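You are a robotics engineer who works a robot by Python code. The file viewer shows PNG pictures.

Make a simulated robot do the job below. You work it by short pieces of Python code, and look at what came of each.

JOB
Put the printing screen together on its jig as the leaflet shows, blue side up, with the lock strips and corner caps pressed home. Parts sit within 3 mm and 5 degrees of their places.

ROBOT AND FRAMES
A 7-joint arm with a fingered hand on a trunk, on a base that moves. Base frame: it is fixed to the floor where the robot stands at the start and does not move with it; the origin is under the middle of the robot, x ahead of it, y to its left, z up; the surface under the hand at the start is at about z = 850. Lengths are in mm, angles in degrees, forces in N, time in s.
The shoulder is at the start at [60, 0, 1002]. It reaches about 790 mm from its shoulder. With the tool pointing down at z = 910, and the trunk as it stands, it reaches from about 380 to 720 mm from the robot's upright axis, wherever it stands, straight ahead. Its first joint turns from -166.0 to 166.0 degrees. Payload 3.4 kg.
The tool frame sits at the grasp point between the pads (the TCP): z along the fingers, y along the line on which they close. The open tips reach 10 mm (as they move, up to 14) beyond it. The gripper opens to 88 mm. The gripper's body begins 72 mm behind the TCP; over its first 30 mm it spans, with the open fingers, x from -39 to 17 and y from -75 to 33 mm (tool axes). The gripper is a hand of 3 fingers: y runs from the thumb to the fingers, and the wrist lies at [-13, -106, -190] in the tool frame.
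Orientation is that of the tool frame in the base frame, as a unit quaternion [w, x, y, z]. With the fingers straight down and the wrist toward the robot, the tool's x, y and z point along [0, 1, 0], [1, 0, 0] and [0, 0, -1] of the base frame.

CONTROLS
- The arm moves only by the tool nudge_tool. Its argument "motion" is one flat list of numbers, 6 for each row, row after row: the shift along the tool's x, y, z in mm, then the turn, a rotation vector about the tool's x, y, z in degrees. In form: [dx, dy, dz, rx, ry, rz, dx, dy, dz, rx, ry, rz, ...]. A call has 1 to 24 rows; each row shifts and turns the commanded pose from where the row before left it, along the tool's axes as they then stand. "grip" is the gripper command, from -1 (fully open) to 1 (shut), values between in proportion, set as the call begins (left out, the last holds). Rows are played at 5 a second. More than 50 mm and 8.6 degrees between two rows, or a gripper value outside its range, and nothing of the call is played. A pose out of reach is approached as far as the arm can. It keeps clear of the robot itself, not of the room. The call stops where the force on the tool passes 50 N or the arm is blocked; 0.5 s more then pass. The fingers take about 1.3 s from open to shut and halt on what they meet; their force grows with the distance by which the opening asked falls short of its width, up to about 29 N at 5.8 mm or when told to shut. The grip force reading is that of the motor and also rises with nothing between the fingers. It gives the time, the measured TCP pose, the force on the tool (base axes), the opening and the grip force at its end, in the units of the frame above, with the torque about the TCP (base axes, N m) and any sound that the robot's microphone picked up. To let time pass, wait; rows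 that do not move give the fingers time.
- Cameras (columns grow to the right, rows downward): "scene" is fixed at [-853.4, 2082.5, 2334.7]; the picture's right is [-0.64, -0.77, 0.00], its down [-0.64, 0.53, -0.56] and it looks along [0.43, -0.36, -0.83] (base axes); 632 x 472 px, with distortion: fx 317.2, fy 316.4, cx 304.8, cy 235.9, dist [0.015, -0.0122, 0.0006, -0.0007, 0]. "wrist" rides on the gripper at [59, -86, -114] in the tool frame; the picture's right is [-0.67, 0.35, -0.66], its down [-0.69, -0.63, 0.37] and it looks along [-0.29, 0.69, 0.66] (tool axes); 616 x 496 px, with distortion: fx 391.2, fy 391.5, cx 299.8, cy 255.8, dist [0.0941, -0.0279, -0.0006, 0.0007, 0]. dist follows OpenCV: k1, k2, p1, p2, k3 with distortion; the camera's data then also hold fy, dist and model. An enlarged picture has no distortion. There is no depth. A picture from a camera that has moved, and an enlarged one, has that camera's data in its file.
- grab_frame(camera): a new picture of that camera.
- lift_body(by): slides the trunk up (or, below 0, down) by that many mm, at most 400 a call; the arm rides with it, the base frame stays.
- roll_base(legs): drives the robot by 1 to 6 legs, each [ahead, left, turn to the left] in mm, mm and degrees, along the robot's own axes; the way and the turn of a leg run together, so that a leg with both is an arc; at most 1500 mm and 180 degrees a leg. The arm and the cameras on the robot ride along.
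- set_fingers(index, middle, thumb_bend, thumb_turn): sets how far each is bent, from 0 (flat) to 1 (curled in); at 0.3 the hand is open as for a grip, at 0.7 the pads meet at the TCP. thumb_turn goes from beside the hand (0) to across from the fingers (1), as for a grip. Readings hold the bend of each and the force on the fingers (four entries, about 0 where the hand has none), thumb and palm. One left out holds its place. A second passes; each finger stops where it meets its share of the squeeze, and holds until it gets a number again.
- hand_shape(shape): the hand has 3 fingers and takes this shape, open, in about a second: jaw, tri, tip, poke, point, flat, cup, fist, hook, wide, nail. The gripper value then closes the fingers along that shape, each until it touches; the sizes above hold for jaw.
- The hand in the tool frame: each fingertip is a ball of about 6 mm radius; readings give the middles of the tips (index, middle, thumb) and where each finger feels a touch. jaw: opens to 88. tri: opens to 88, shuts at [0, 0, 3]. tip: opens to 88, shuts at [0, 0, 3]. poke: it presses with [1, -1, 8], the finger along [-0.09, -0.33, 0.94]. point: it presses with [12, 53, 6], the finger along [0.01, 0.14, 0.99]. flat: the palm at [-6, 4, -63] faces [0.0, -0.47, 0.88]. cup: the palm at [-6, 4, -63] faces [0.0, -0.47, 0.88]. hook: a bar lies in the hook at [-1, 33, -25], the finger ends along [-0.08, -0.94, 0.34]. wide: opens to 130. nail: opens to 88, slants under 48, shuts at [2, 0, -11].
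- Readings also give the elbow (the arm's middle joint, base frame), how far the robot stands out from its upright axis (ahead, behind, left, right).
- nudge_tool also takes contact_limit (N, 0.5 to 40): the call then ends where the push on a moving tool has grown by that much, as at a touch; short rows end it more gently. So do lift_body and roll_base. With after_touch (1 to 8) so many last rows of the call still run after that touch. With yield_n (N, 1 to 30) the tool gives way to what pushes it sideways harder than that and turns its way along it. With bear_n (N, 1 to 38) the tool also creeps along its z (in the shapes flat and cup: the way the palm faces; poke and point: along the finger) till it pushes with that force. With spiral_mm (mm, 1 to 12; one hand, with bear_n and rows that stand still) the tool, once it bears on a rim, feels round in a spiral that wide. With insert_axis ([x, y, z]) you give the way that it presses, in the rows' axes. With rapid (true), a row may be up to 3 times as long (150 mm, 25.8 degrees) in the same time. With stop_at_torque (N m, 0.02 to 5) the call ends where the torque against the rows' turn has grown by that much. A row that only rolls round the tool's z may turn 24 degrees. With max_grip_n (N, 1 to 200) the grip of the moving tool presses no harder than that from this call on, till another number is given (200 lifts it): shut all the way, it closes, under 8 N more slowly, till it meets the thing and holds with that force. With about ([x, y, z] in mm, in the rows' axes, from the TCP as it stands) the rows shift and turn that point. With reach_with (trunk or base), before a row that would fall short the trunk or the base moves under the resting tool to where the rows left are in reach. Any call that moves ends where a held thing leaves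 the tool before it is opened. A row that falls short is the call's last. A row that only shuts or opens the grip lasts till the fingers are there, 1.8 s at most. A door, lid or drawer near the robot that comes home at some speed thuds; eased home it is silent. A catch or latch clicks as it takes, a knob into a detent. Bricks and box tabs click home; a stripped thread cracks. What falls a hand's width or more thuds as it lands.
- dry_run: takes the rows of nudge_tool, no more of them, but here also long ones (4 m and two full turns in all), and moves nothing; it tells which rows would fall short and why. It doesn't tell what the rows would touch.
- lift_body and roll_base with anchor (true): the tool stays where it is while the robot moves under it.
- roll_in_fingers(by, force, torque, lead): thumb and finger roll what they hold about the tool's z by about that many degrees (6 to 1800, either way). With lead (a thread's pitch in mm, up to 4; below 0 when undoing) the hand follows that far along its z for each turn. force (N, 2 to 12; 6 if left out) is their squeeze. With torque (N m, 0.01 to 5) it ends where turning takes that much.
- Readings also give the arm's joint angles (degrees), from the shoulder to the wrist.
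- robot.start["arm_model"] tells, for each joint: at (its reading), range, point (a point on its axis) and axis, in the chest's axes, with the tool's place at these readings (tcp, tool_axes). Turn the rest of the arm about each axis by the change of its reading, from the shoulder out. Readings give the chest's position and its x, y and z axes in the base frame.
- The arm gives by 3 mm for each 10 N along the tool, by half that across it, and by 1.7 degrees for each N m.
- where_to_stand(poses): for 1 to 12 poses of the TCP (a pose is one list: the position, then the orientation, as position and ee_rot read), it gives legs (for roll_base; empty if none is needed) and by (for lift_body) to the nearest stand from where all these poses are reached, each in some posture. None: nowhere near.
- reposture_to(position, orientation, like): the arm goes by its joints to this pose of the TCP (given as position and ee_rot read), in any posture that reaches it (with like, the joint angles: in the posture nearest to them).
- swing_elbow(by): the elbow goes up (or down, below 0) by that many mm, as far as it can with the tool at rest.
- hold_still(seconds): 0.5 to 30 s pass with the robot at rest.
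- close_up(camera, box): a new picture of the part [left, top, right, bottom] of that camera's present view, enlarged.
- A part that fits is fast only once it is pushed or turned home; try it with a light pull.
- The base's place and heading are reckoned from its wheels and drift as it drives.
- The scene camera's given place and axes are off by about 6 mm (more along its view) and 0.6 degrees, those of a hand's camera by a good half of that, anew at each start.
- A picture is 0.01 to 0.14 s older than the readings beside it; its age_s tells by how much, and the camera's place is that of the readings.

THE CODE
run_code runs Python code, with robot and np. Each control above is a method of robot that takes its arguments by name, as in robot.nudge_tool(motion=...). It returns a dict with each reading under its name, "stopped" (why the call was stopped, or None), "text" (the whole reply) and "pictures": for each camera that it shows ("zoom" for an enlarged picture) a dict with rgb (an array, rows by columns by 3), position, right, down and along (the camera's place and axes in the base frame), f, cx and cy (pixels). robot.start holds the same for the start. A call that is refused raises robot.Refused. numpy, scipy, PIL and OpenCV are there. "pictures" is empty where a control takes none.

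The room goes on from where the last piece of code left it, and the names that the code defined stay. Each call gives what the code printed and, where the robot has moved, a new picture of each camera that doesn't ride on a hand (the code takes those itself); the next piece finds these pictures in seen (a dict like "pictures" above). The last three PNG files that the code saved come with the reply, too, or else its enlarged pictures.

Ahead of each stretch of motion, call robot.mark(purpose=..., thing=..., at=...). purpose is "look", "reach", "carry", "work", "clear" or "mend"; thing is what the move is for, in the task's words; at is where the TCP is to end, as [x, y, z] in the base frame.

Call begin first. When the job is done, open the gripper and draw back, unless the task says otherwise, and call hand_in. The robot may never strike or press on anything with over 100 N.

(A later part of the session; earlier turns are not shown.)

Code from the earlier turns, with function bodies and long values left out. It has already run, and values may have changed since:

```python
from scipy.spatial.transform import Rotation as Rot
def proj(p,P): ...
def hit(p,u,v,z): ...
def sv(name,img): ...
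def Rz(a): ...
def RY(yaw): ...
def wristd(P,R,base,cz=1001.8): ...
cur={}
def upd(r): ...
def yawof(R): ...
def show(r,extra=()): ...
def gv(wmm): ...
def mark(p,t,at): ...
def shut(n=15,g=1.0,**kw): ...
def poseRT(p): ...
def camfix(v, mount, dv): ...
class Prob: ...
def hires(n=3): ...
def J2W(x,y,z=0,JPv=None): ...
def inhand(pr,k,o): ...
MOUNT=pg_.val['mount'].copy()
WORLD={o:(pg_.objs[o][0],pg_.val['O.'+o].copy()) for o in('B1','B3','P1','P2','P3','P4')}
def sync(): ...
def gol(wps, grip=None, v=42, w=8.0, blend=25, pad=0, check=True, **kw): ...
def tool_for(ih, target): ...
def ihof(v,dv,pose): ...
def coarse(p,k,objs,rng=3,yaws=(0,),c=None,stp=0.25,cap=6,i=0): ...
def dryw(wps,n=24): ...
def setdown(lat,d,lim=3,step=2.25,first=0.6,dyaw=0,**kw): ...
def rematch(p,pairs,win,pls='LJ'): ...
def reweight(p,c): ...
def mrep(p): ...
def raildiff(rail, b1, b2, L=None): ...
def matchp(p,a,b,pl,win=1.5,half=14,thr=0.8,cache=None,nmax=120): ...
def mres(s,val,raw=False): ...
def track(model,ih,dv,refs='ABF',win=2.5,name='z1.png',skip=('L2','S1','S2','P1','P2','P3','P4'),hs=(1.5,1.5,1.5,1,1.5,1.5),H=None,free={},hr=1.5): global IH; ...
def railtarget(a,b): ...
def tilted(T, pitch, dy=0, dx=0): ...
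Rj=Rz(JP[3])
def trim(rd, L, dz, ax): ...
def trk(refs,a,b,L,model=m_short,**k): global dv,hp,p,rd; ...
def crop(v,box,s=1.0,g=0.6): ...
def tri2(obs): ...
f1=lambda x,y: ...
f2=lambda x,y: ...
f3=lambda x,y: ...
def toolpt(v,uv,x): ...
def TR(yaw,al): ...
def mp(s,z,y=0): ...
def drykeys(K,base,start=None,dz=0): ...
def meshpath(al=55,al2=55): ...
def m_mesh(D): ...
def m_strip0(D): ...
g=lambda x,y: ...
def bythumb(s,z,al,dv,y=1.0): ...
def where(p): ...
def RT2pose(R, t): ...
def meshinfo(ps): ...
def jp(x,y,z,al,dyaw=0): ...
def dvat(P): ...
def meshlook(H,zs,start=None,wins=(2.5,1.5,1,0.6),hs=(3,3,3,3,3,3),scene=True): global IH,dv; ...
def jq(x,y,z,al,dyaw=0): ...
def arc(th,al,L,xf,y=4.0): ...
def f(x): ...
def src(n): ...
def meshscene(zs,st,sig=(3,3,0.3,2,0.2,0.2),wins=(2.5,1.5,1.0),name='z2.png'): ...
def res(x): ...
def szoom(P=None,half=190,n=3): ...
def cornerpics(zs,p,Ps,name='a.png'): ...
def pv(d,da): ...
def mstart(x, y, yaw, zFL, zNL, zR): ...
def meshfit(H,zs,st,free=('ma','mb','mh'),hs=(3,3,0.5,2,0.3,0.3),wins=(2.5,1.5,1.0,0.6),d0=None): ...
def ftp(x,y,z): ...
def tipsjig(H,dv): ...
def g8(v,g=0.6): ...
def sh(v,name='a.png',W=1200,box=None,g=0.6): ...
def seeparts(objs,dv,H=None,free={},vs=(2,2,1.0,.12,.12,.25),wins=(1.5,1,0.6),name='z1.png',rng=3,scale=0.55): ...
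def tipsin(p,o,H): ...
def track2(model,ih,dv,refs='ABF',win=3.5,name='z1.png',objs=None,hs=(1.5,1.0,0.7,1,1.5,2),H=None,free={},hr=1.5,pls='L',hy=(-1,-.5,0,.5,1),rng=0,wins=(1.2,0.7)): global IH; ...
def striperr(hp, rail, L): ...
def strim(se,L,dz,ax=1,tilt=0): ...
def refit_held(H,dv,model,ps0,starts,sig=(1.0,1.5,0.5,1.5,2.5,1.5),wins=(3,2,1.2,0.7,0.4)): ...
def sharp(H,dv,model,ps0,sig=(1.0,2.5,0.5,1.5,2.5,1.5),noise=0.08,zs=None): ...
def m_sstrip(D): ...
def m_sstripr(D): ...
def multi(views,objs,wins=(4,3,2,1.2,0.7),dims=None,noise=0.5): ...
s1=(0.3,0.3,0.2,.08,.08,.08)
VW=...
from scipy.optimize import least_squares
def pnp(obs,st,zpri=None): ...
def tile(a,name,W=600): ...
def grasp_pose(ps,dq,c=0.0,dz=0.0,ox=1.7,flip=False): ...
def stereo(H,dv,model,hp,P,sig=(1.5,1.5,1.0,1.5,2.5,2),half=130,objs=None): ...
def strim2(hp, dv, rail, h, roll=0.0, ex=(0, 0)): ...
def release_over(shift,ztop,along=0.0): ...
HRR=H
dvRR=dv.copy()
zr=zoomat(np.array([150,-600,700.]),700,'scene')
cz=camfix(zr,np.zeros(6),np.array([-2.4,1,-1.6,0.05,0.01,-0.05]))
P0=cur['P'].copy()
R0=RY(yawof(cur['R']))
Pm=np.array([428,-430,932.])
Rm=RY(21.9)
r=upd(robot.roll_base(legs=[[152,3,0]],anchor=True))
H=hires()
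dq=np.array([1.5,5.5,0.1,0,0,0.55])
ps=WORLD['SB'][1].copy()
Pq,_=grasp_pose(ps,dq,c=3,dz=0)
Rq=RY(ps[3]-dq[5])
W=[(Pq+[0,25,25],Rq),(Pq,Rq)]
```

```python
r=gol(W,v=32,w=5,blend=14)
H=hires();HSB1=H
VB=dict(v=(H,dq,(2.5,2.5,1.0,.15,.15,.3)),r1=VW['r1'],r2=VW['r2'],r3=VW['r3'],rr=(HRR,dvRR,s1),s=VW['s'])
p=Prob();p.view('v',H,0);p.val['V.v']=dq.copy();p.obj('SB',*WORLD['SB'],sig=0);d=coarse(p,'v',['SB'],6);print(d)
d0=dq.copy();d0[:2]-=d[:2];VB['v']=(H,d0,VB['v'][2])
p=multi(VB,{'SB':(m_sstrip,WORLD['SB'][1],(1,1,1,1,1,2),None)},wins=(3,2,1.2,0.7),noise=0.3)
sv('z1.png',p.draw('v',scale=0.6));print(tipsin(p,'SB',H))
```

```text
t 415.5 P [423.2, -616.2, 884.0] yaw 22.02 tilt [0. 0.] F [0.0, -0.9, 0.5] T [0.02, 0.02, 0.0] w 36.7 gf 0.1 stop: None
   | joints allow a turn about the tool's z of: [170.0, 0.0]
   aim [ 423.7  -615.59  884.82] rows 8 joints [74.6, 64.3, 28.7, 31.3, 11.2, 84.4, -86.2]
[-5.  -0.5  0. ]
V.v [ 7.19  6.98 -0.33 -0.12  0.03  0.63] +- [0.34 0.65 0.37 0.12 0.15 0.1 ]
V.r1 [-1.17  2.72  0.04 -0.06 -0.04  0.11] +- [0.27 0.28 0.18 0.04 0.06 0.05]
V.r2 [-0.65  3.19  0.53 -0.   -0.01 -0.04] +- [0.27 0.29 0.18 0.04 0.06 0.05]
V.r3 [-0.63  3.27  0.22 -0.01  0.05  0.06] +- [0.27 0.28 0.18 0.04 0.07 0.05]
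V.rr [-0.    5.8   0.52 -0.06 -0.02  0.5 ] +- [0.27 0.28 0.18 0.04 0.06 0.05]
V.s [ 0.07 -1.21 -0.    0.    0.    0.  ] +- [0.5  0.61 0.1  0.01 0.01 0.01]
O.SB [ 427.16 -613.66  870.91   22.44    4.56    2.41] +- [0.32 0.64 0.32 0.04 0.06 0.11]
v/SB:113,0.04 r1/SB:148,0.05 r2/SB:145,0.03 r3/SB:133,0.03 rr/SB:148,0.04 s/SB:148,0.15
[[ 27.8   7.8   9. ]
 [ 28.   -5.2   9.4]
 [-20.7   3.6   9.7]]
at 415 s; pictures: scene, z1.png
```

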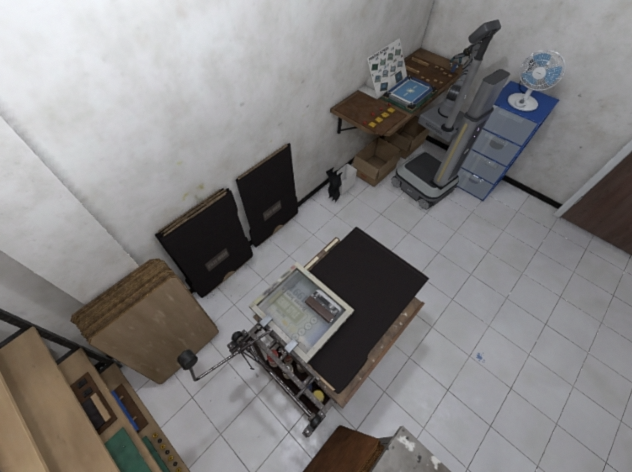

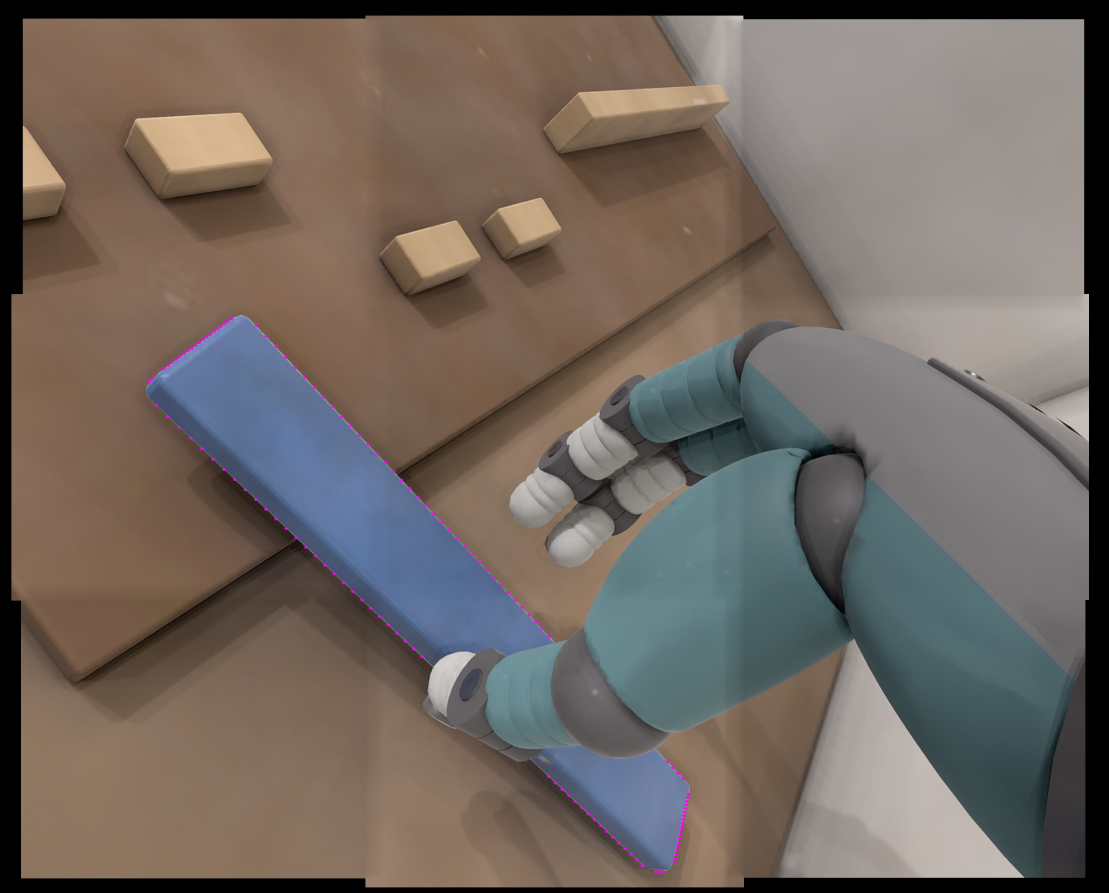

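```python
dv=p.val['V.v'].copy();WORLD['SB']=(m_sstrip,p.val['O.SB'].copy())
r=upd(robot.nudge_tool(motion=[0,-2.8,4.0,0,0,0,0,-1.0,4.3,0,0,0,0,0,4.2,0,0,0]));show(r)
p,H=seeparts(['SB'],dv,vs=(1.5,1.5,1,.12,.12,.12),rng=2,name='z1.png');tp=tipsin(p,'SB',H);print(tp);dv=p.val['V.v'].copy()
if r['stopped'] is None and -4.6<tp[:,2].mean()<-2.2 and abs(tp[:2,0].mean()+tp[2,0])<3.5:
    r=shut(16)
    p,H=seeparts(['SB'],dv,free={'SB':(1.5,1.5,0.5,2,2,3)},vs=(0.3,0.3,0.3,.1,.1,.1),rng=0,wins=(3,2,1.5,1,0.6));print(tipsin(p,'SB',H))
    IH=inhand(p,'v','SB')
```

```text
t 416.9 P [421.0, -618.8, 872.3] yaw 22.02 tilt [-0.16 -0.03] F [-0.6, 0.4, 0.0] T [0.01, -0.03, 0.0] w 36.7 gf 0.0 stop: None
   | joints allow a turn about the tool's z of: [170.0, 0.0]
V.v [ 6.91  7.73 -0.5  -0.12  0.05  0.59] +- [0.17 0.14 0.22 0.1  0.12 0.09]
v/SB:106,0.04
[[ 25.    6.3  -2.6]
 [ 25.2  -6.7  -2.1]
 [-23.5   2.2  -1.9]]
at 417 s; pictures: scene, z1.png
```

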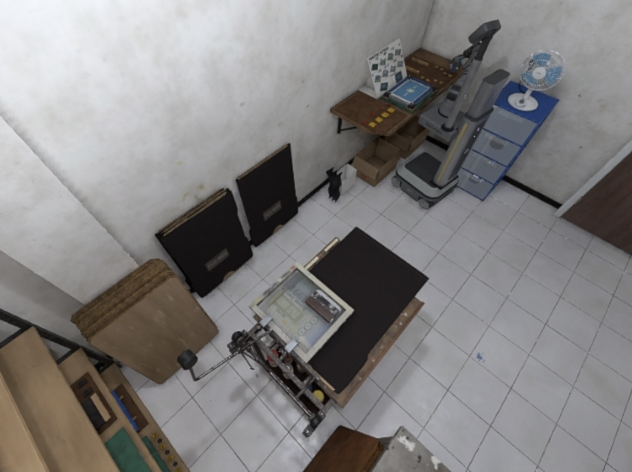

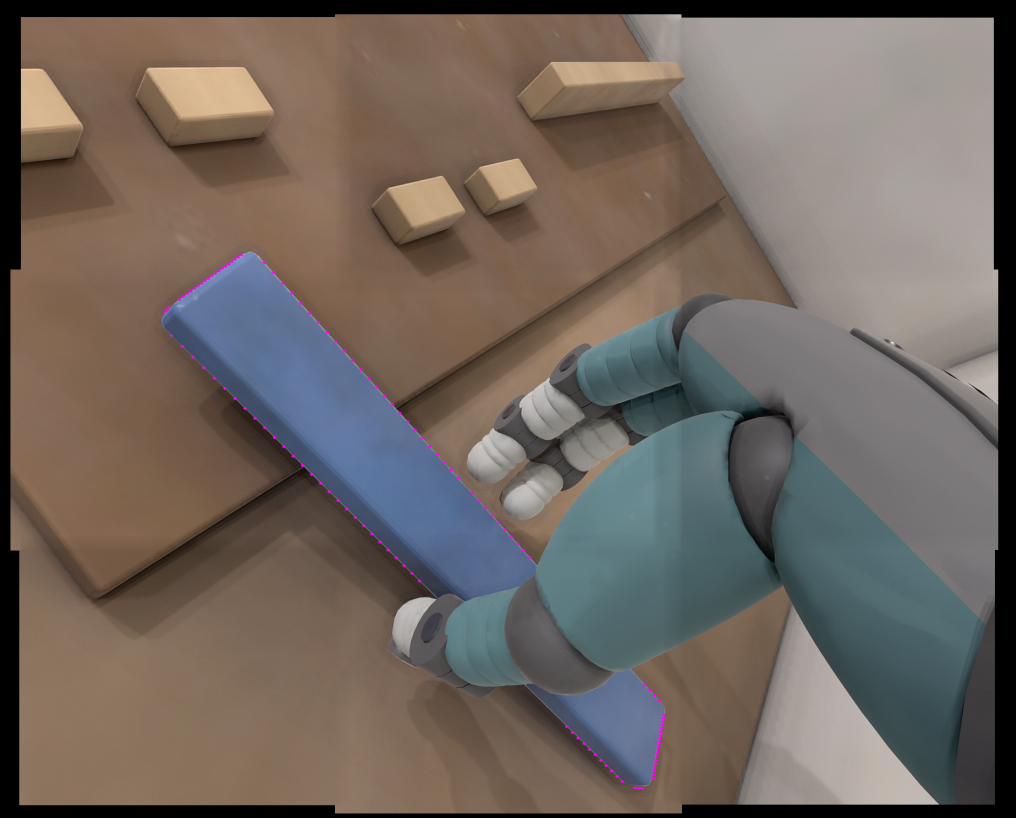

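```python
r=upd(robot.nudge_tool(motion=[0,-0.5,1.3,0,0,0]+[0.0]*6*5,grip=1.0,max_grip_n=16));show(r,('finger forces','fingertips'))
p,H=seeparts(['SB'],dv,free={'SB':(1.5,1.5,0.5,2,2,3)},vs=(0.3,0.3,0.3,.1,.1,.1),rng=0,wins=(3,2,1.5,1,0.6));print(tipsin(p,'SB',H))
IH=inhand(p,'v','SB')
```

```text
t 418.3 P [419.9, -618.4, 871.6] yaw 22.02 tilt [-0.16 -0.03] F [0.4, -0.8, 0.1] T [-0.01, 0.0, 0.06] w 18.3 gf 15.9 stop: None
   | mean force: [0.19, -0.33, 0.31]
   | finger forces: [8.1, 6.1, 0.0, 0.0, 14.3, 0.1]
   | fingertips: [[5.1, 13.4, 3.0], [-10.2, 13.6, 4.7], [-0.2, -17.0, 3.0]]
   | touch: [[4.3, 10.9, 3.6], [-9.7, 9.3, 4.5], [0.2, -13.3, 3.1]]
   | joints allow a turn about the tool's z of: [170.0, 0.0]
V.v [ 6.92  7.73 -0.51 -0.12  0.05  0.6 ] +- [0.29 0.29 0.28 0.1  0.1  0.1 ]
O.SB [ 426.93 -613.73  870.96   20.69    4.43    2.24] +- [0.37 0.39 0.39 0.31 0.31 0.89]
v/SB:96,0.01
[[ 14.3   8.1  -3.5]
 [ 15.   -7.2  -3.8]
 [-15.9   1.9  -3.1]]
at 418 s; pictures: scene, z1.png
```

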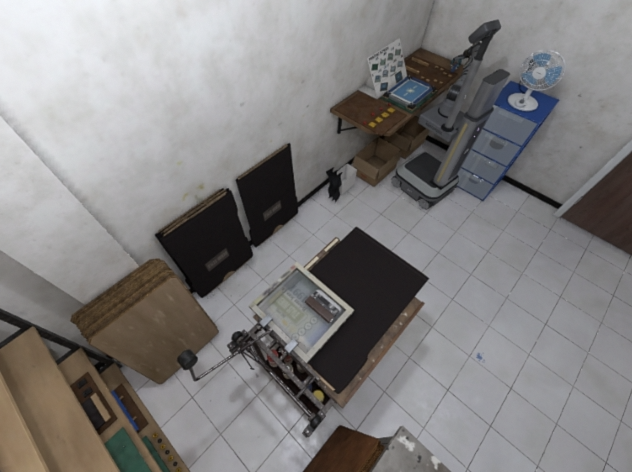

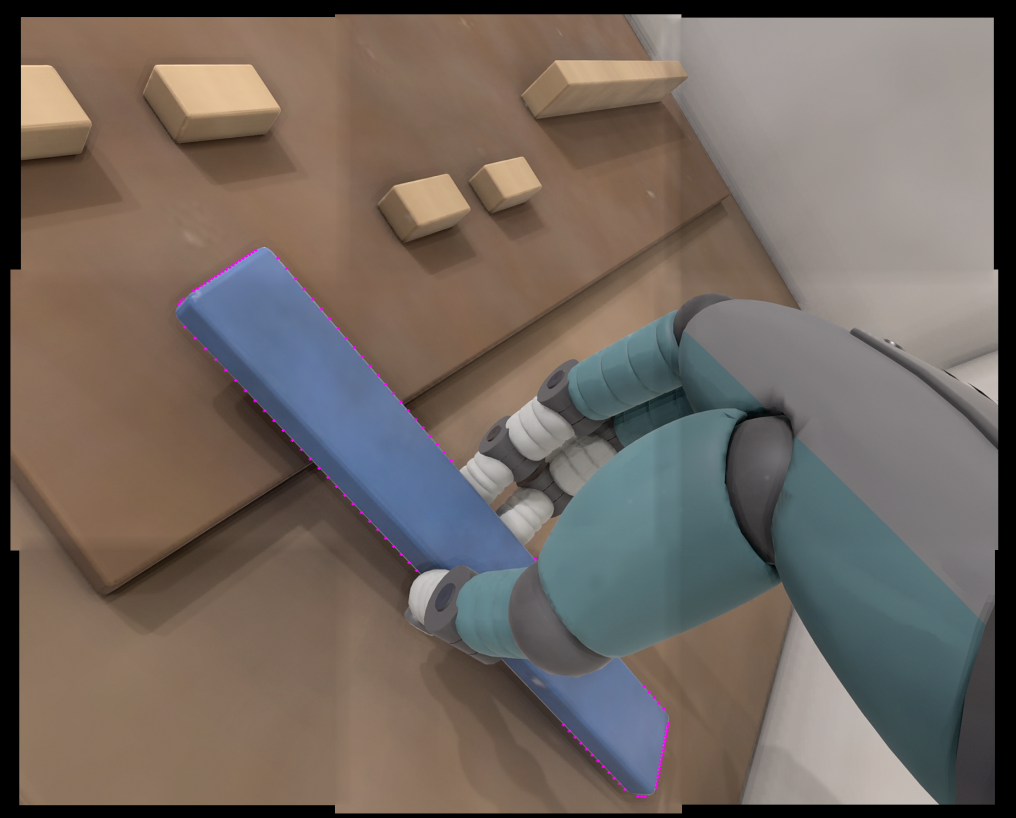

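```python
del WORLD['SB']
tg=np.r_[WORLD['RL'][1][:2],916.0,WORLD['RL'][1][3]+180]
Pt,Rt=tool_for(IH,tg)
dj=np.array([3.0,7.4,0.0,0,0,0.5])
Pt=Pt-dj[:3];Rt=Rz(-dj[5])@Rt
Pc,Rc=sync();print(Pt,yawof(Rt),wristd(Pt,Rt,(59,-150.7,-1.5),971))
mark('carry','short lock strip',Pt)
from scipy.spatial.transform import Slerp
def rint(R0,R1,s): return Slerp([0,1],Rot.from_matrix([R0,R1]))(s).as_matrix()
W=[(Pc+[-2,6,26],Rc),(np.array([415,-520,935.]),rint(Rc,Rt,0.08)),(np.array([412,-330,955.]),rint(Rc,Rt,0.4)),(Pt+[1,-40,36],Rt),(Pt,Rt)]
r=gol(W,v=44,w=8,blend=20)
print(r['fingertips'],r['finger forces'])
H=hires();HSB2=H
p,hp=track2(m_sstrip,IH,dj,H=H,refs='',rng=5,hs=(1.5,1.5,0.7,1.5,2,2),wins=(2.5,1.5,1,0.7))
dv=p.val['V.v'].copy();se=striperr(hp,'RL',60)
```

```text
[399.73 112.28 915.9 ] 98.12554554681783 358.6268986308002
t 423.2 P [402.1, 111.1, 916.6] yaw 98.04 tilt [ 0.71 -5.24] F [0.2, 0.1, -0.2] T [-0.02, 0.0, -0.03] w 16.5 gf 16.2 stop: None
   | touch: [[5.3, 11.0, 2.8], [-8.9, 10.8, 2.9], [1.4, -13.4, 3.0]]
   | joints allow a turn about the tool's z of: [10.0, -100.0]
   aim [399.73 112.28 915.9 ] rows 19 joints [71.5, -34.4, 85.5, 117.6, 75.3, 76.6, -114.1]
[[5.1, 13.4, 3.0], [-9.0, 12.8, 2.3], [0.7, -16.5, 2.4]] [7.9, 7.5, 0.1, 0.1, 15.3, 0.0]
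coarse [1.5 2.5 0. ]
V.v [ 1.78  5.06 -0.41 -0.02  0.05  0.53] +- [0.13 0.14 0.23 0.11 0.09 0.07]
O.held [408.09 117.45 916.4   97.72   0.43   1.91] +- [0.26 0.44 0.54 0.41 1.32 0.42]
v/J:2,0.04 v/NL:100,0.20 v/FL:20,0.10 v/RN:1,0.02 v/RL:44,0.07 v/M:102,0.09 v/QN:2,0.22 v/held:56,0.13
ends (jig x,y, height over home) [[1.71, -2.58, 17.73], [1.65, -0.67, 13.89]]
at 423 s; pictures: scene, z1.png
```

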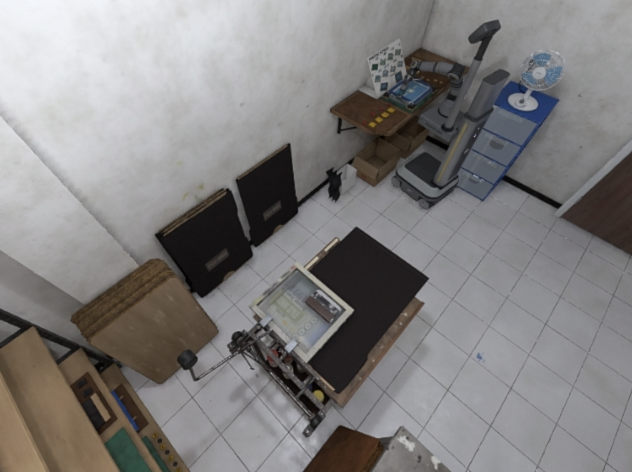

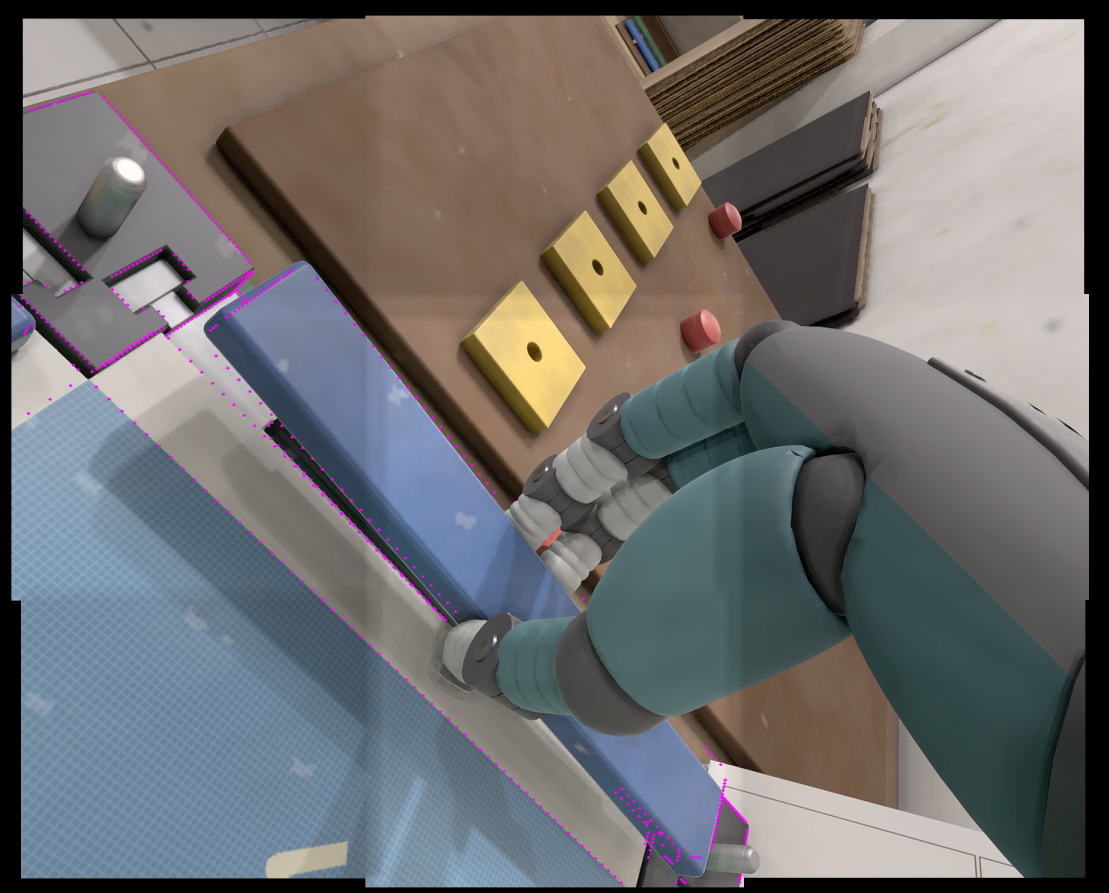

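```python
ps0=p.pri['O.held'].copy();cv_=camfix(H,MOUNT,dv)
obs=[(cv_,(11.3,82.5,-0.4),(305,260),1/0.6),(cv_,(-11.7,82.8,-7.7),(205,329),1/0.6),(cv_,(-11.7,-82.8,-7.7),(684,875),1/0.6),(cv_,(-11.3,-82.8,-0.4),(703,873),1/0.6),(cv_,(11.3,-82.8,-0.4),(725,792),1/0.6)]
R,t=poseRT(ps0)
def res(x):
    R,t=poseRT(x);e=[]
    for c,X,uv,sc in obs:
        P=R@np.array(X,float)+t;d=(P-c['position'])@c['along'];e+=list((proj(c,P)[0]-np.array(uv)*sc)*d/c['f']/0.4)
    return np.r_[e,(x-ps0)/np.array([1.5,1.5,0.7,4,3,4])]
s=least_squares(res,ps0);print(ps0,s.x,res(s.x).round(1))
q=sharp(H,dv,m_sstrip,s.x);striperr(q.val['O.held'],'RL',60);print(tipsin(q,'held',H));sv('z1.png',q.draw('v',scale=0.6))
w=stereo(H,dv,m_sstrip,q.val['O.held'],J2W(0,150,40),half=110);striperr(w.val['O.held'],'RL',60);print(tipsin(w,'held',H))
```

```text
[407.59 116.49 916.67  96.14  -0.18  -0.18] [406.92 116.05 916.32  94.77  -0.1    0.8 ] [ 1.   0.6 -0.9 -0.4 -2.1 -0.3  2.2  1.4  0.1 -1.3 -0.4 -0.3 -0.5 -0.3  0.   0.2]
O.held [407.12 114.98 916.66  95.27   0.21   1.64] +- [0.04 0.08 0.11 0.08 0.21 0.08]
v/held:97,0.04
ends (jig x,y, height over home) [[0.52, -2.4, 17.76], [0.39, -5.63, 14.38]]
[[ 14.5   8.6  -4.3]
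 [ 14.7  -5.3  -1.9]
 [-15.1   2.6  -2.9]]
O.held [406.99 115.52 915.94  95.13   1.18   1.5 ] +- [0.04 0.03 0.02 0.03 0.14 0.02]
s/held:142,0.09 v/held:99,0.07
ends (jig x,y, height over home) [[0.53, -1.49, 16.8], [0.4, -4.98, 13.9]]
[[ 13.9   8.6  -3.8]
 [ 14.2  -5.4  -1.5]
 [-15.6   2.5  -1.9]]
at 423 s; pictures: z1.png, z2.png
```

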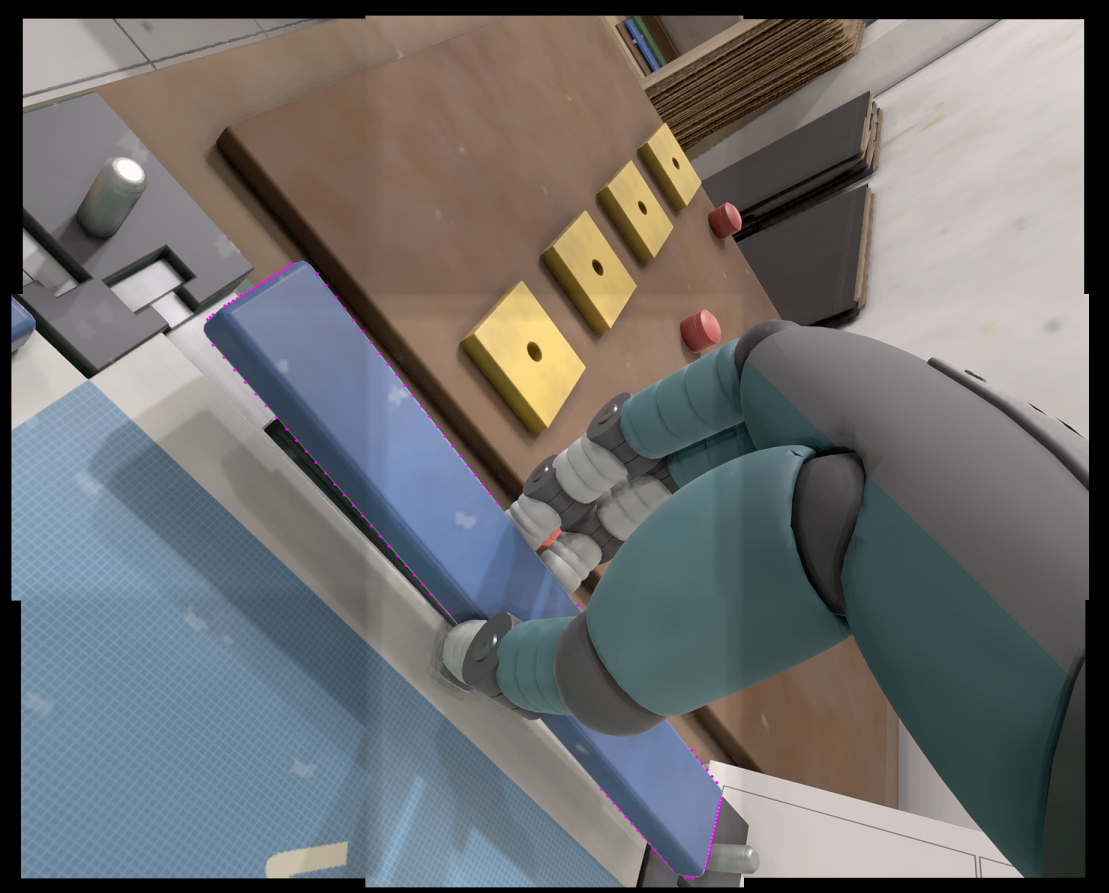

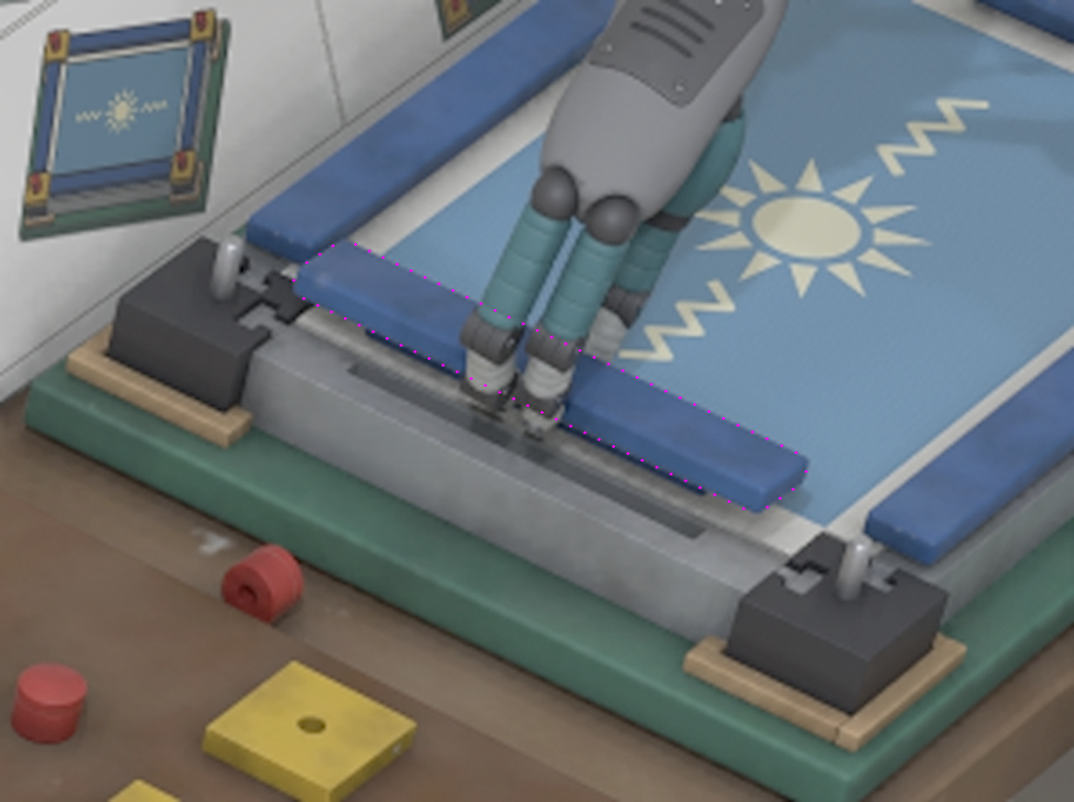

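```python
hp=w.val['O.held'].copy();IH=ihof(H,dv,hp)
mark('carry','short lock strip',cur['P']+[-1,3,-12])
r=strim2(hp,dv,'RL',10.5,roll=0.5)
H=hires()
p,hp=track2(m_sstrip,IH,dv,H=H,refs='',rng=2.5,hr=0,hs=(1,1,0.5,1,1,1.5),wins=(2,1.2,0.7))
dv=p.val['V.v'].copy();se=striperr(hp,'RL',60)
w=stereo(H,dv,m_sstrip,hp,J2W(0,150,40),half=110);striperr(w.val['O.held'],'RL',60);print(tipsin(w,'held',H))
```

```text
trim [-1.25  3.18 -4.93] [-0.5  -1.44  1.68]
t 424.1 P [400.7, 113.6, 911.3] yaw 99.62 tilt [ 0.41 -6.29] F [0.1, -0.2, -0.4] T [-0.04, 0.01, -0.02] w 16.5 gf 15.8 stop: None
   | touch: [[5.1, 10.6, 2.6], [-8.9, 9.5, 3.5], [2.0, -13.6, 3.1]]
   | joints allow a turn about the tool's z of: [10.0, -100.0]
coarse [ 0.25 -0.75  0.  ]
V.v [ 1.6   5.76 -0.33 -0.02  0.    0.57] +- [0.12 0.11 0.17 0.11 0.08 0.07]
O.held [405.29 118.52 910.84  96.61   0.76   0.08] +- [0.21 0.27 0.35 0.27 0.71 0.29]
v/J:2,0.14 v/NL:85,0.09 v/FL:26,0.03 v/RN:1,0.14 v/RL:41,0.07 v/M:88,0.04 v/QN:3,0.21 v/held:98,0.06
ends (jig x,y, height over home) [[-0.5, 0.04, 10.23], [-0.51, -0.4, 10.26]]
O.held [405.23 118.58 910.84  96.87   0.71   0.3 ] +- [0.04 0.03 0.02 0.03 0.13 0.03]
s/held:141,0.07 v/held:99,0.08
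ends (jig x,y, height over home) [[-0.61, -0.18, 10.46], [-0.61, -0.06, 10.02]]
[[ 14.1   8.5  -3.9]
 [ 14.3  -5.5  -1.6]
 [-15.5   2.4  -2.1]]
at 424 s; pictures: scene, z1.png, z2.png
```

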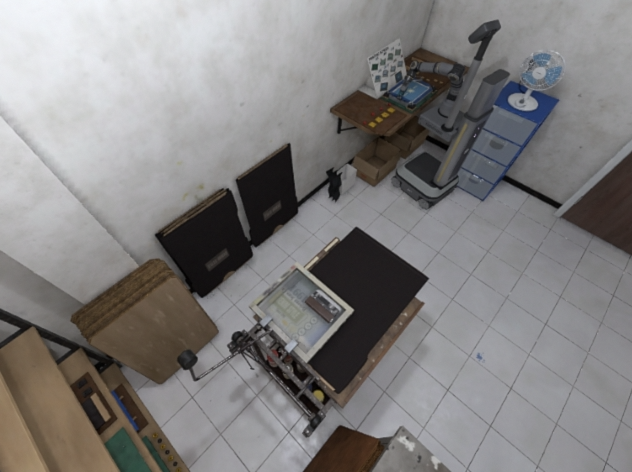

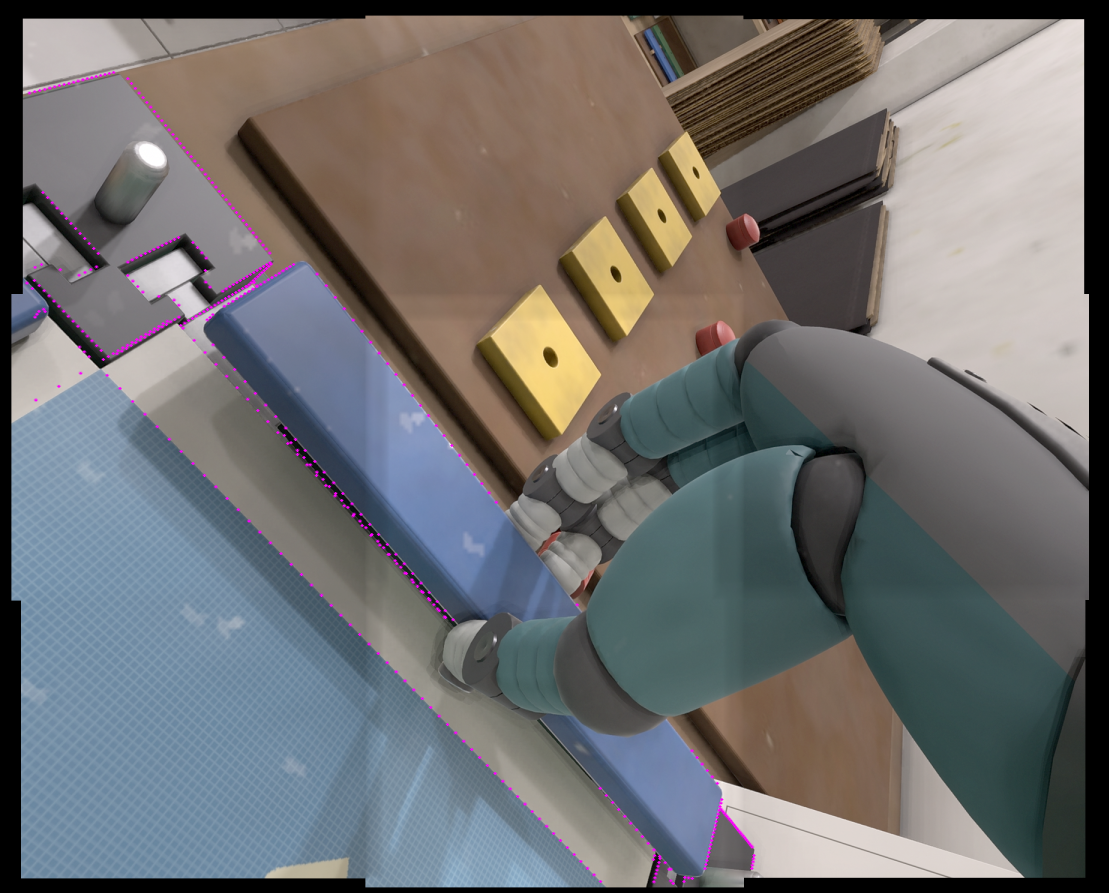

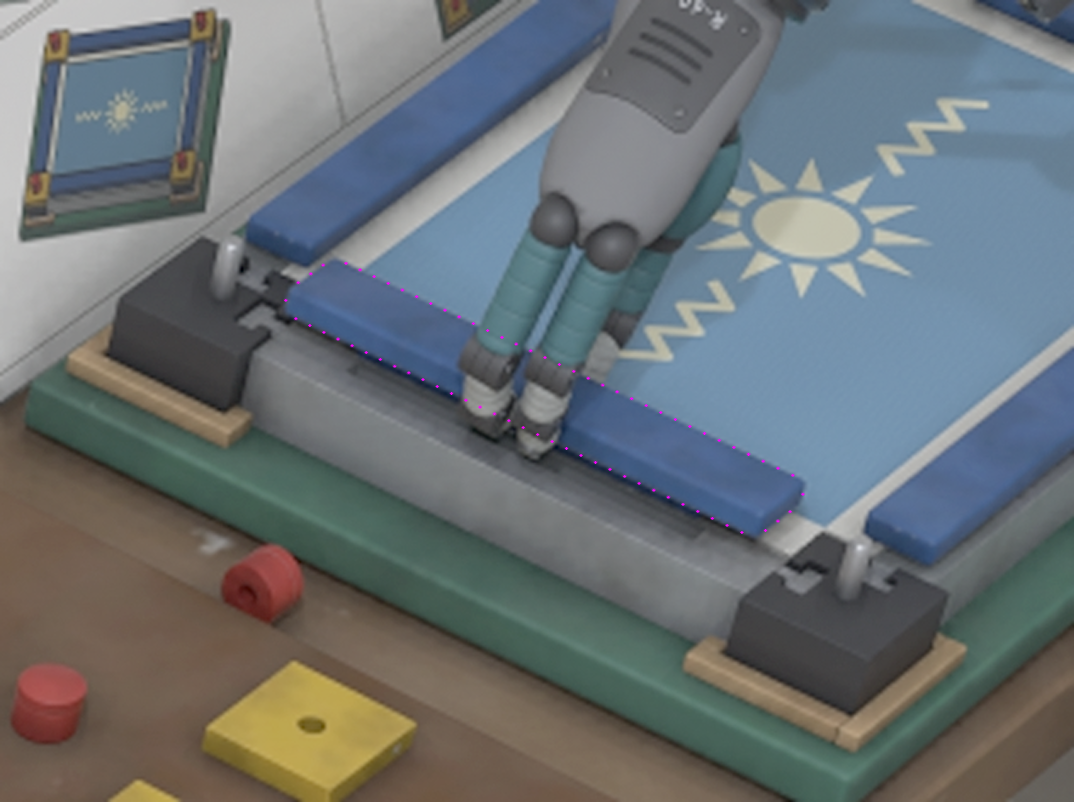

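```python
HSB3=H;dvSB3=dv.copy()
hp=w.val['O.held'].copy();IH=ihof(H,dv,hp)
r=setdown(tuple((Rj@[0.55,0.1,0])[:2]),8.4,lim=3,step=2.0,first=0.8);print(r['finger forces'])
H=hires()
p,hp=track2(m_sstrip,IH,dv,H=H,refs='',rng=2,hr=0,hs=(1,1,0.5,1,1.5,2),wins=(3,2,1.2,0.7))
dv=p.val['V.v'].copy();se=striperr(hp,'RL',60)
w=stereo(H,dv,m_sstrip,hp,J2W(0,150,35),half=110);striperr(w.val['O.held'],'RL',60);print(tipsin(w,'held',H))
```

```text
t 426.1 P [400.2, 115.6, 903.0] yaw 99.84 tilt [ 0.32 -6.41] F [0.6, -0.4, -0.2] T [-0.02, 0.01, -0.03] w 17.5 gf 15.8 stop: stopped in row 5: the force on the tool changed by as much as was asked; the commanded pose now lies on the row's line, as far along as the tool got
   | touch: [[6.2, 10.5, 2.5], [-9.2, 8.6, 2.3], [0.9, -14.0, 3.0]]
   | joints allow a turn about the tool's z of: [10.0, -100.0]
   | stopped in row 5: the force on the tool changed by as much as was asked; the commanded pose now lies on the row's line, as far along as the tool got
[8.2, 7.3, 0.0, 0.0, 16.6, 0.1]
coarse [ 1.   -0.25  0.  ]
V.v [ 1.42  5.88  0.03 -0.02 -0.02  0.59] +- [0.11 0.15 0.25 0.11 0.09 0.07]
O.held [404.61 120.51 903.01  96.83   1.29  -1.15] +- [0.21 0.26 0.38 0.26 0.89 0.31]
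v/J:1,0.19 v/NL:107,0.16 v/FL:29,0.05 v/RN:1,0.02 v/RL:13,0.05 v/M:59,0.01 v/QN:2,0.13 v/held:95,0.05
ends (jig x,y, height over home) [[-0.59, 1.97, 1.06], [-0.62, 1.96, 3.77]]
O.held [404.86 119.88 903.83  97.26   1.62  -0.55] +- [0.04 0.03 0.02 0.03 0.13 0.03]
s/held:136,0.07 v/held:95,0.11
ends (jig x,y, height over home) [[-0.57, 0.96, 2.46], [-0.58, 1.87, 4.03]]
[[ 14.2   9.4  -4.5]
 [ 15.6  -6.2  -3.8]
 [-16.3   3.4  -3.6]]
at 426 s; pictures: scene, z1.png, z2.png
```

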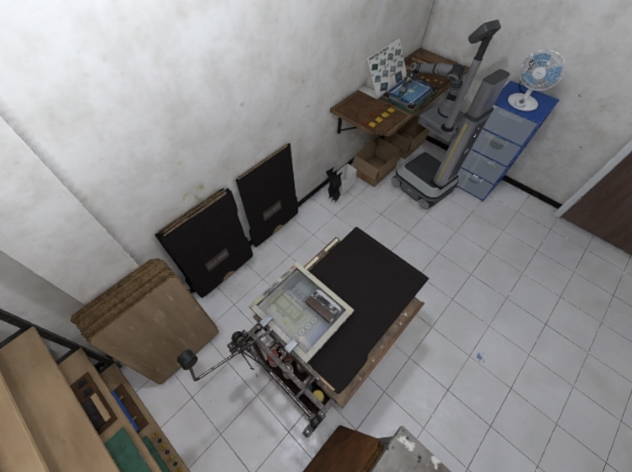

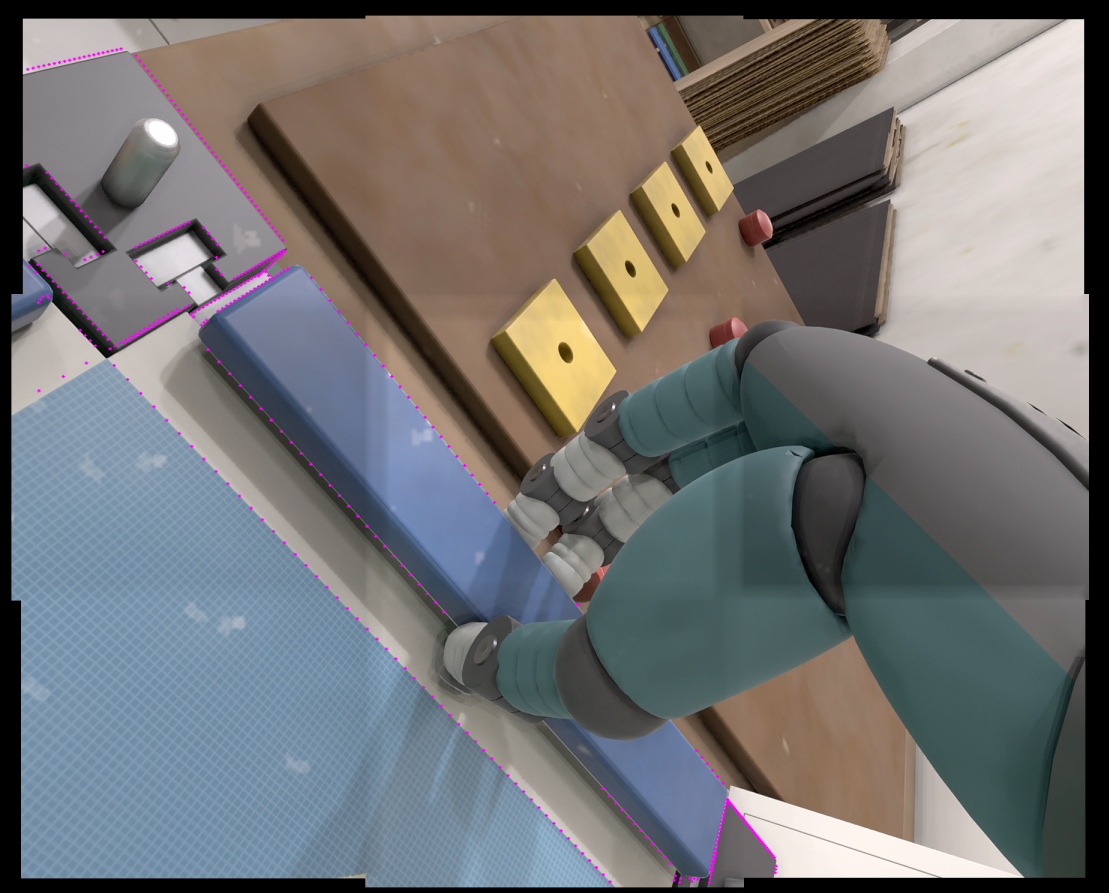

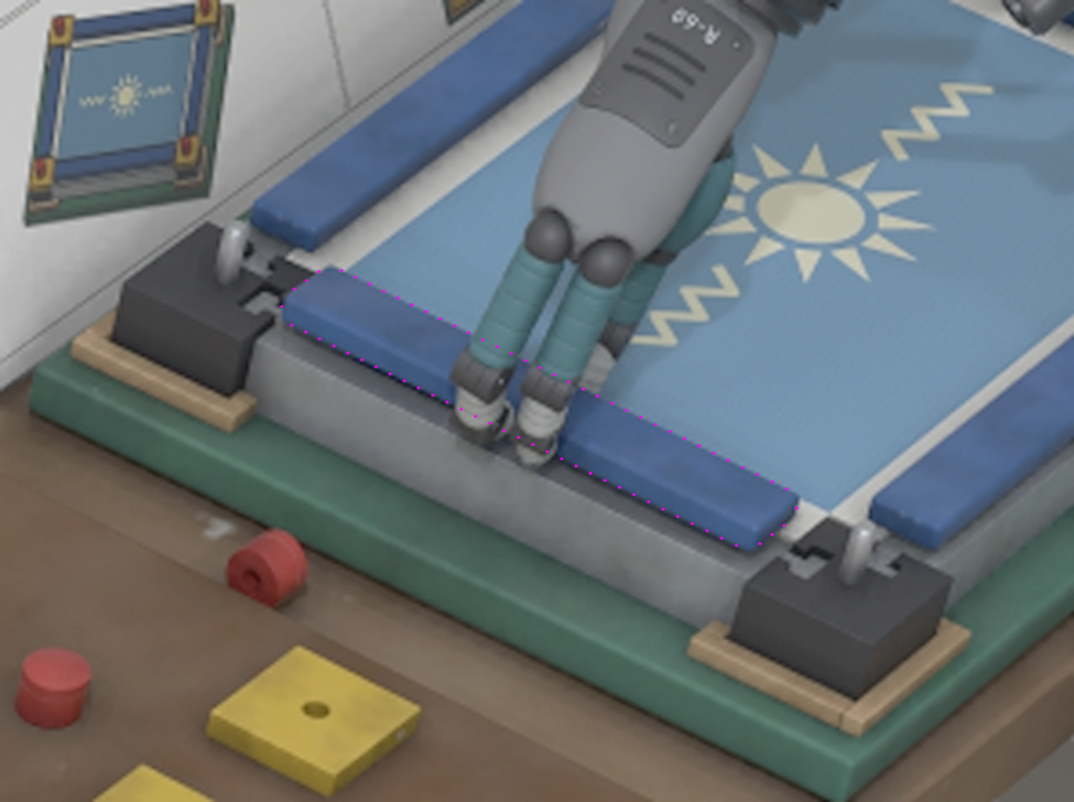

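```python
hp=w.val['O.held'].copy();IH=ihof(H,dv,hp)
v=cur['R'].T@(Rj@np.array([0.5,-1.5,0.0]));rv=cur['R'].T@np.array([0,0,-0.35])
r=upd(robot.nudge_tool(motion=[float(x) for x in list(v)+list(rv)]+[0.0]*6));show(r);print(r['finger forces'])
H=hires()
p,hp=track2(m_sstrip,IH,dv,H=H,refs='',rng=2,hr=0,hs=(1,1,0.5,1,1.5,2),wins=(3,2,1.2,0.7))
dv=p.val['V.v'].copy();se=striperr(hp,'RL',60)
w=stereo(H,dv,m_sstrip,hp,J2W(0,150,35),half=110);striperr(w.val['O.held'],'RL',60);print(tipsin(w,'held',H))
```

```text
t 426.7 P [401.2, 115.4, 903.6] yaw 99.84 tilt [ 0.32 -6.41] F [-0.6, 0.6, -0.1] T [-0.02, 0.01, 0.0] w 17.6 gf 16.3 stop: None
   | touch: [[6.1, 9.9, 3.5], [-9.3, 10.3, 2.6], [0.5, -13.5, 2.0]]
   | joints allow a turn about the tool's z of: [10.0, -100.0]
[8.6, 7.9, 0.0, 0.0, 15.9, 0.1]
coarse [0. 1. 0.]
V.v [ 1.71  4.78  0.25 -0.    0.08  0.61] +- [0.12 0.15 0.22 0.11 0.08 0.07]
O.held [405.91 119.   904.26  97.35   0.73  -0.46] +- [0.21 0.26 0.36 0.26 0.8  0.29]
v/NL:107,0.12 v/FL:24,0.05 v/RN:1,0.31 v/RL:14,0.10 v/M:58,0.06 v/QN:4,0.11 v/held:94,0.02
ends (jig x,y, height over home) [[0.3, -0.37, 3.08], [0.31, 0.74, 4.24]]
O.held [405.8  119.26 903.84  97.41   1.81  -0.32] +- [0.04 0.03 0.02 0.03 0.13 0.03]
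s/held:136,0.06 v/held:94,0.06
ends (jig x,y, height over home) [[0.23, 0.11, 2.67], [0.23, 1.35, 3.82]]
[[ 14.5   9.4  -4.3]
 [ 14.7  -6.4  -3.2]
 [-15.7   2.6  -3.1]]
at 427 s; pictures: scene, z1.png, z2.png
```

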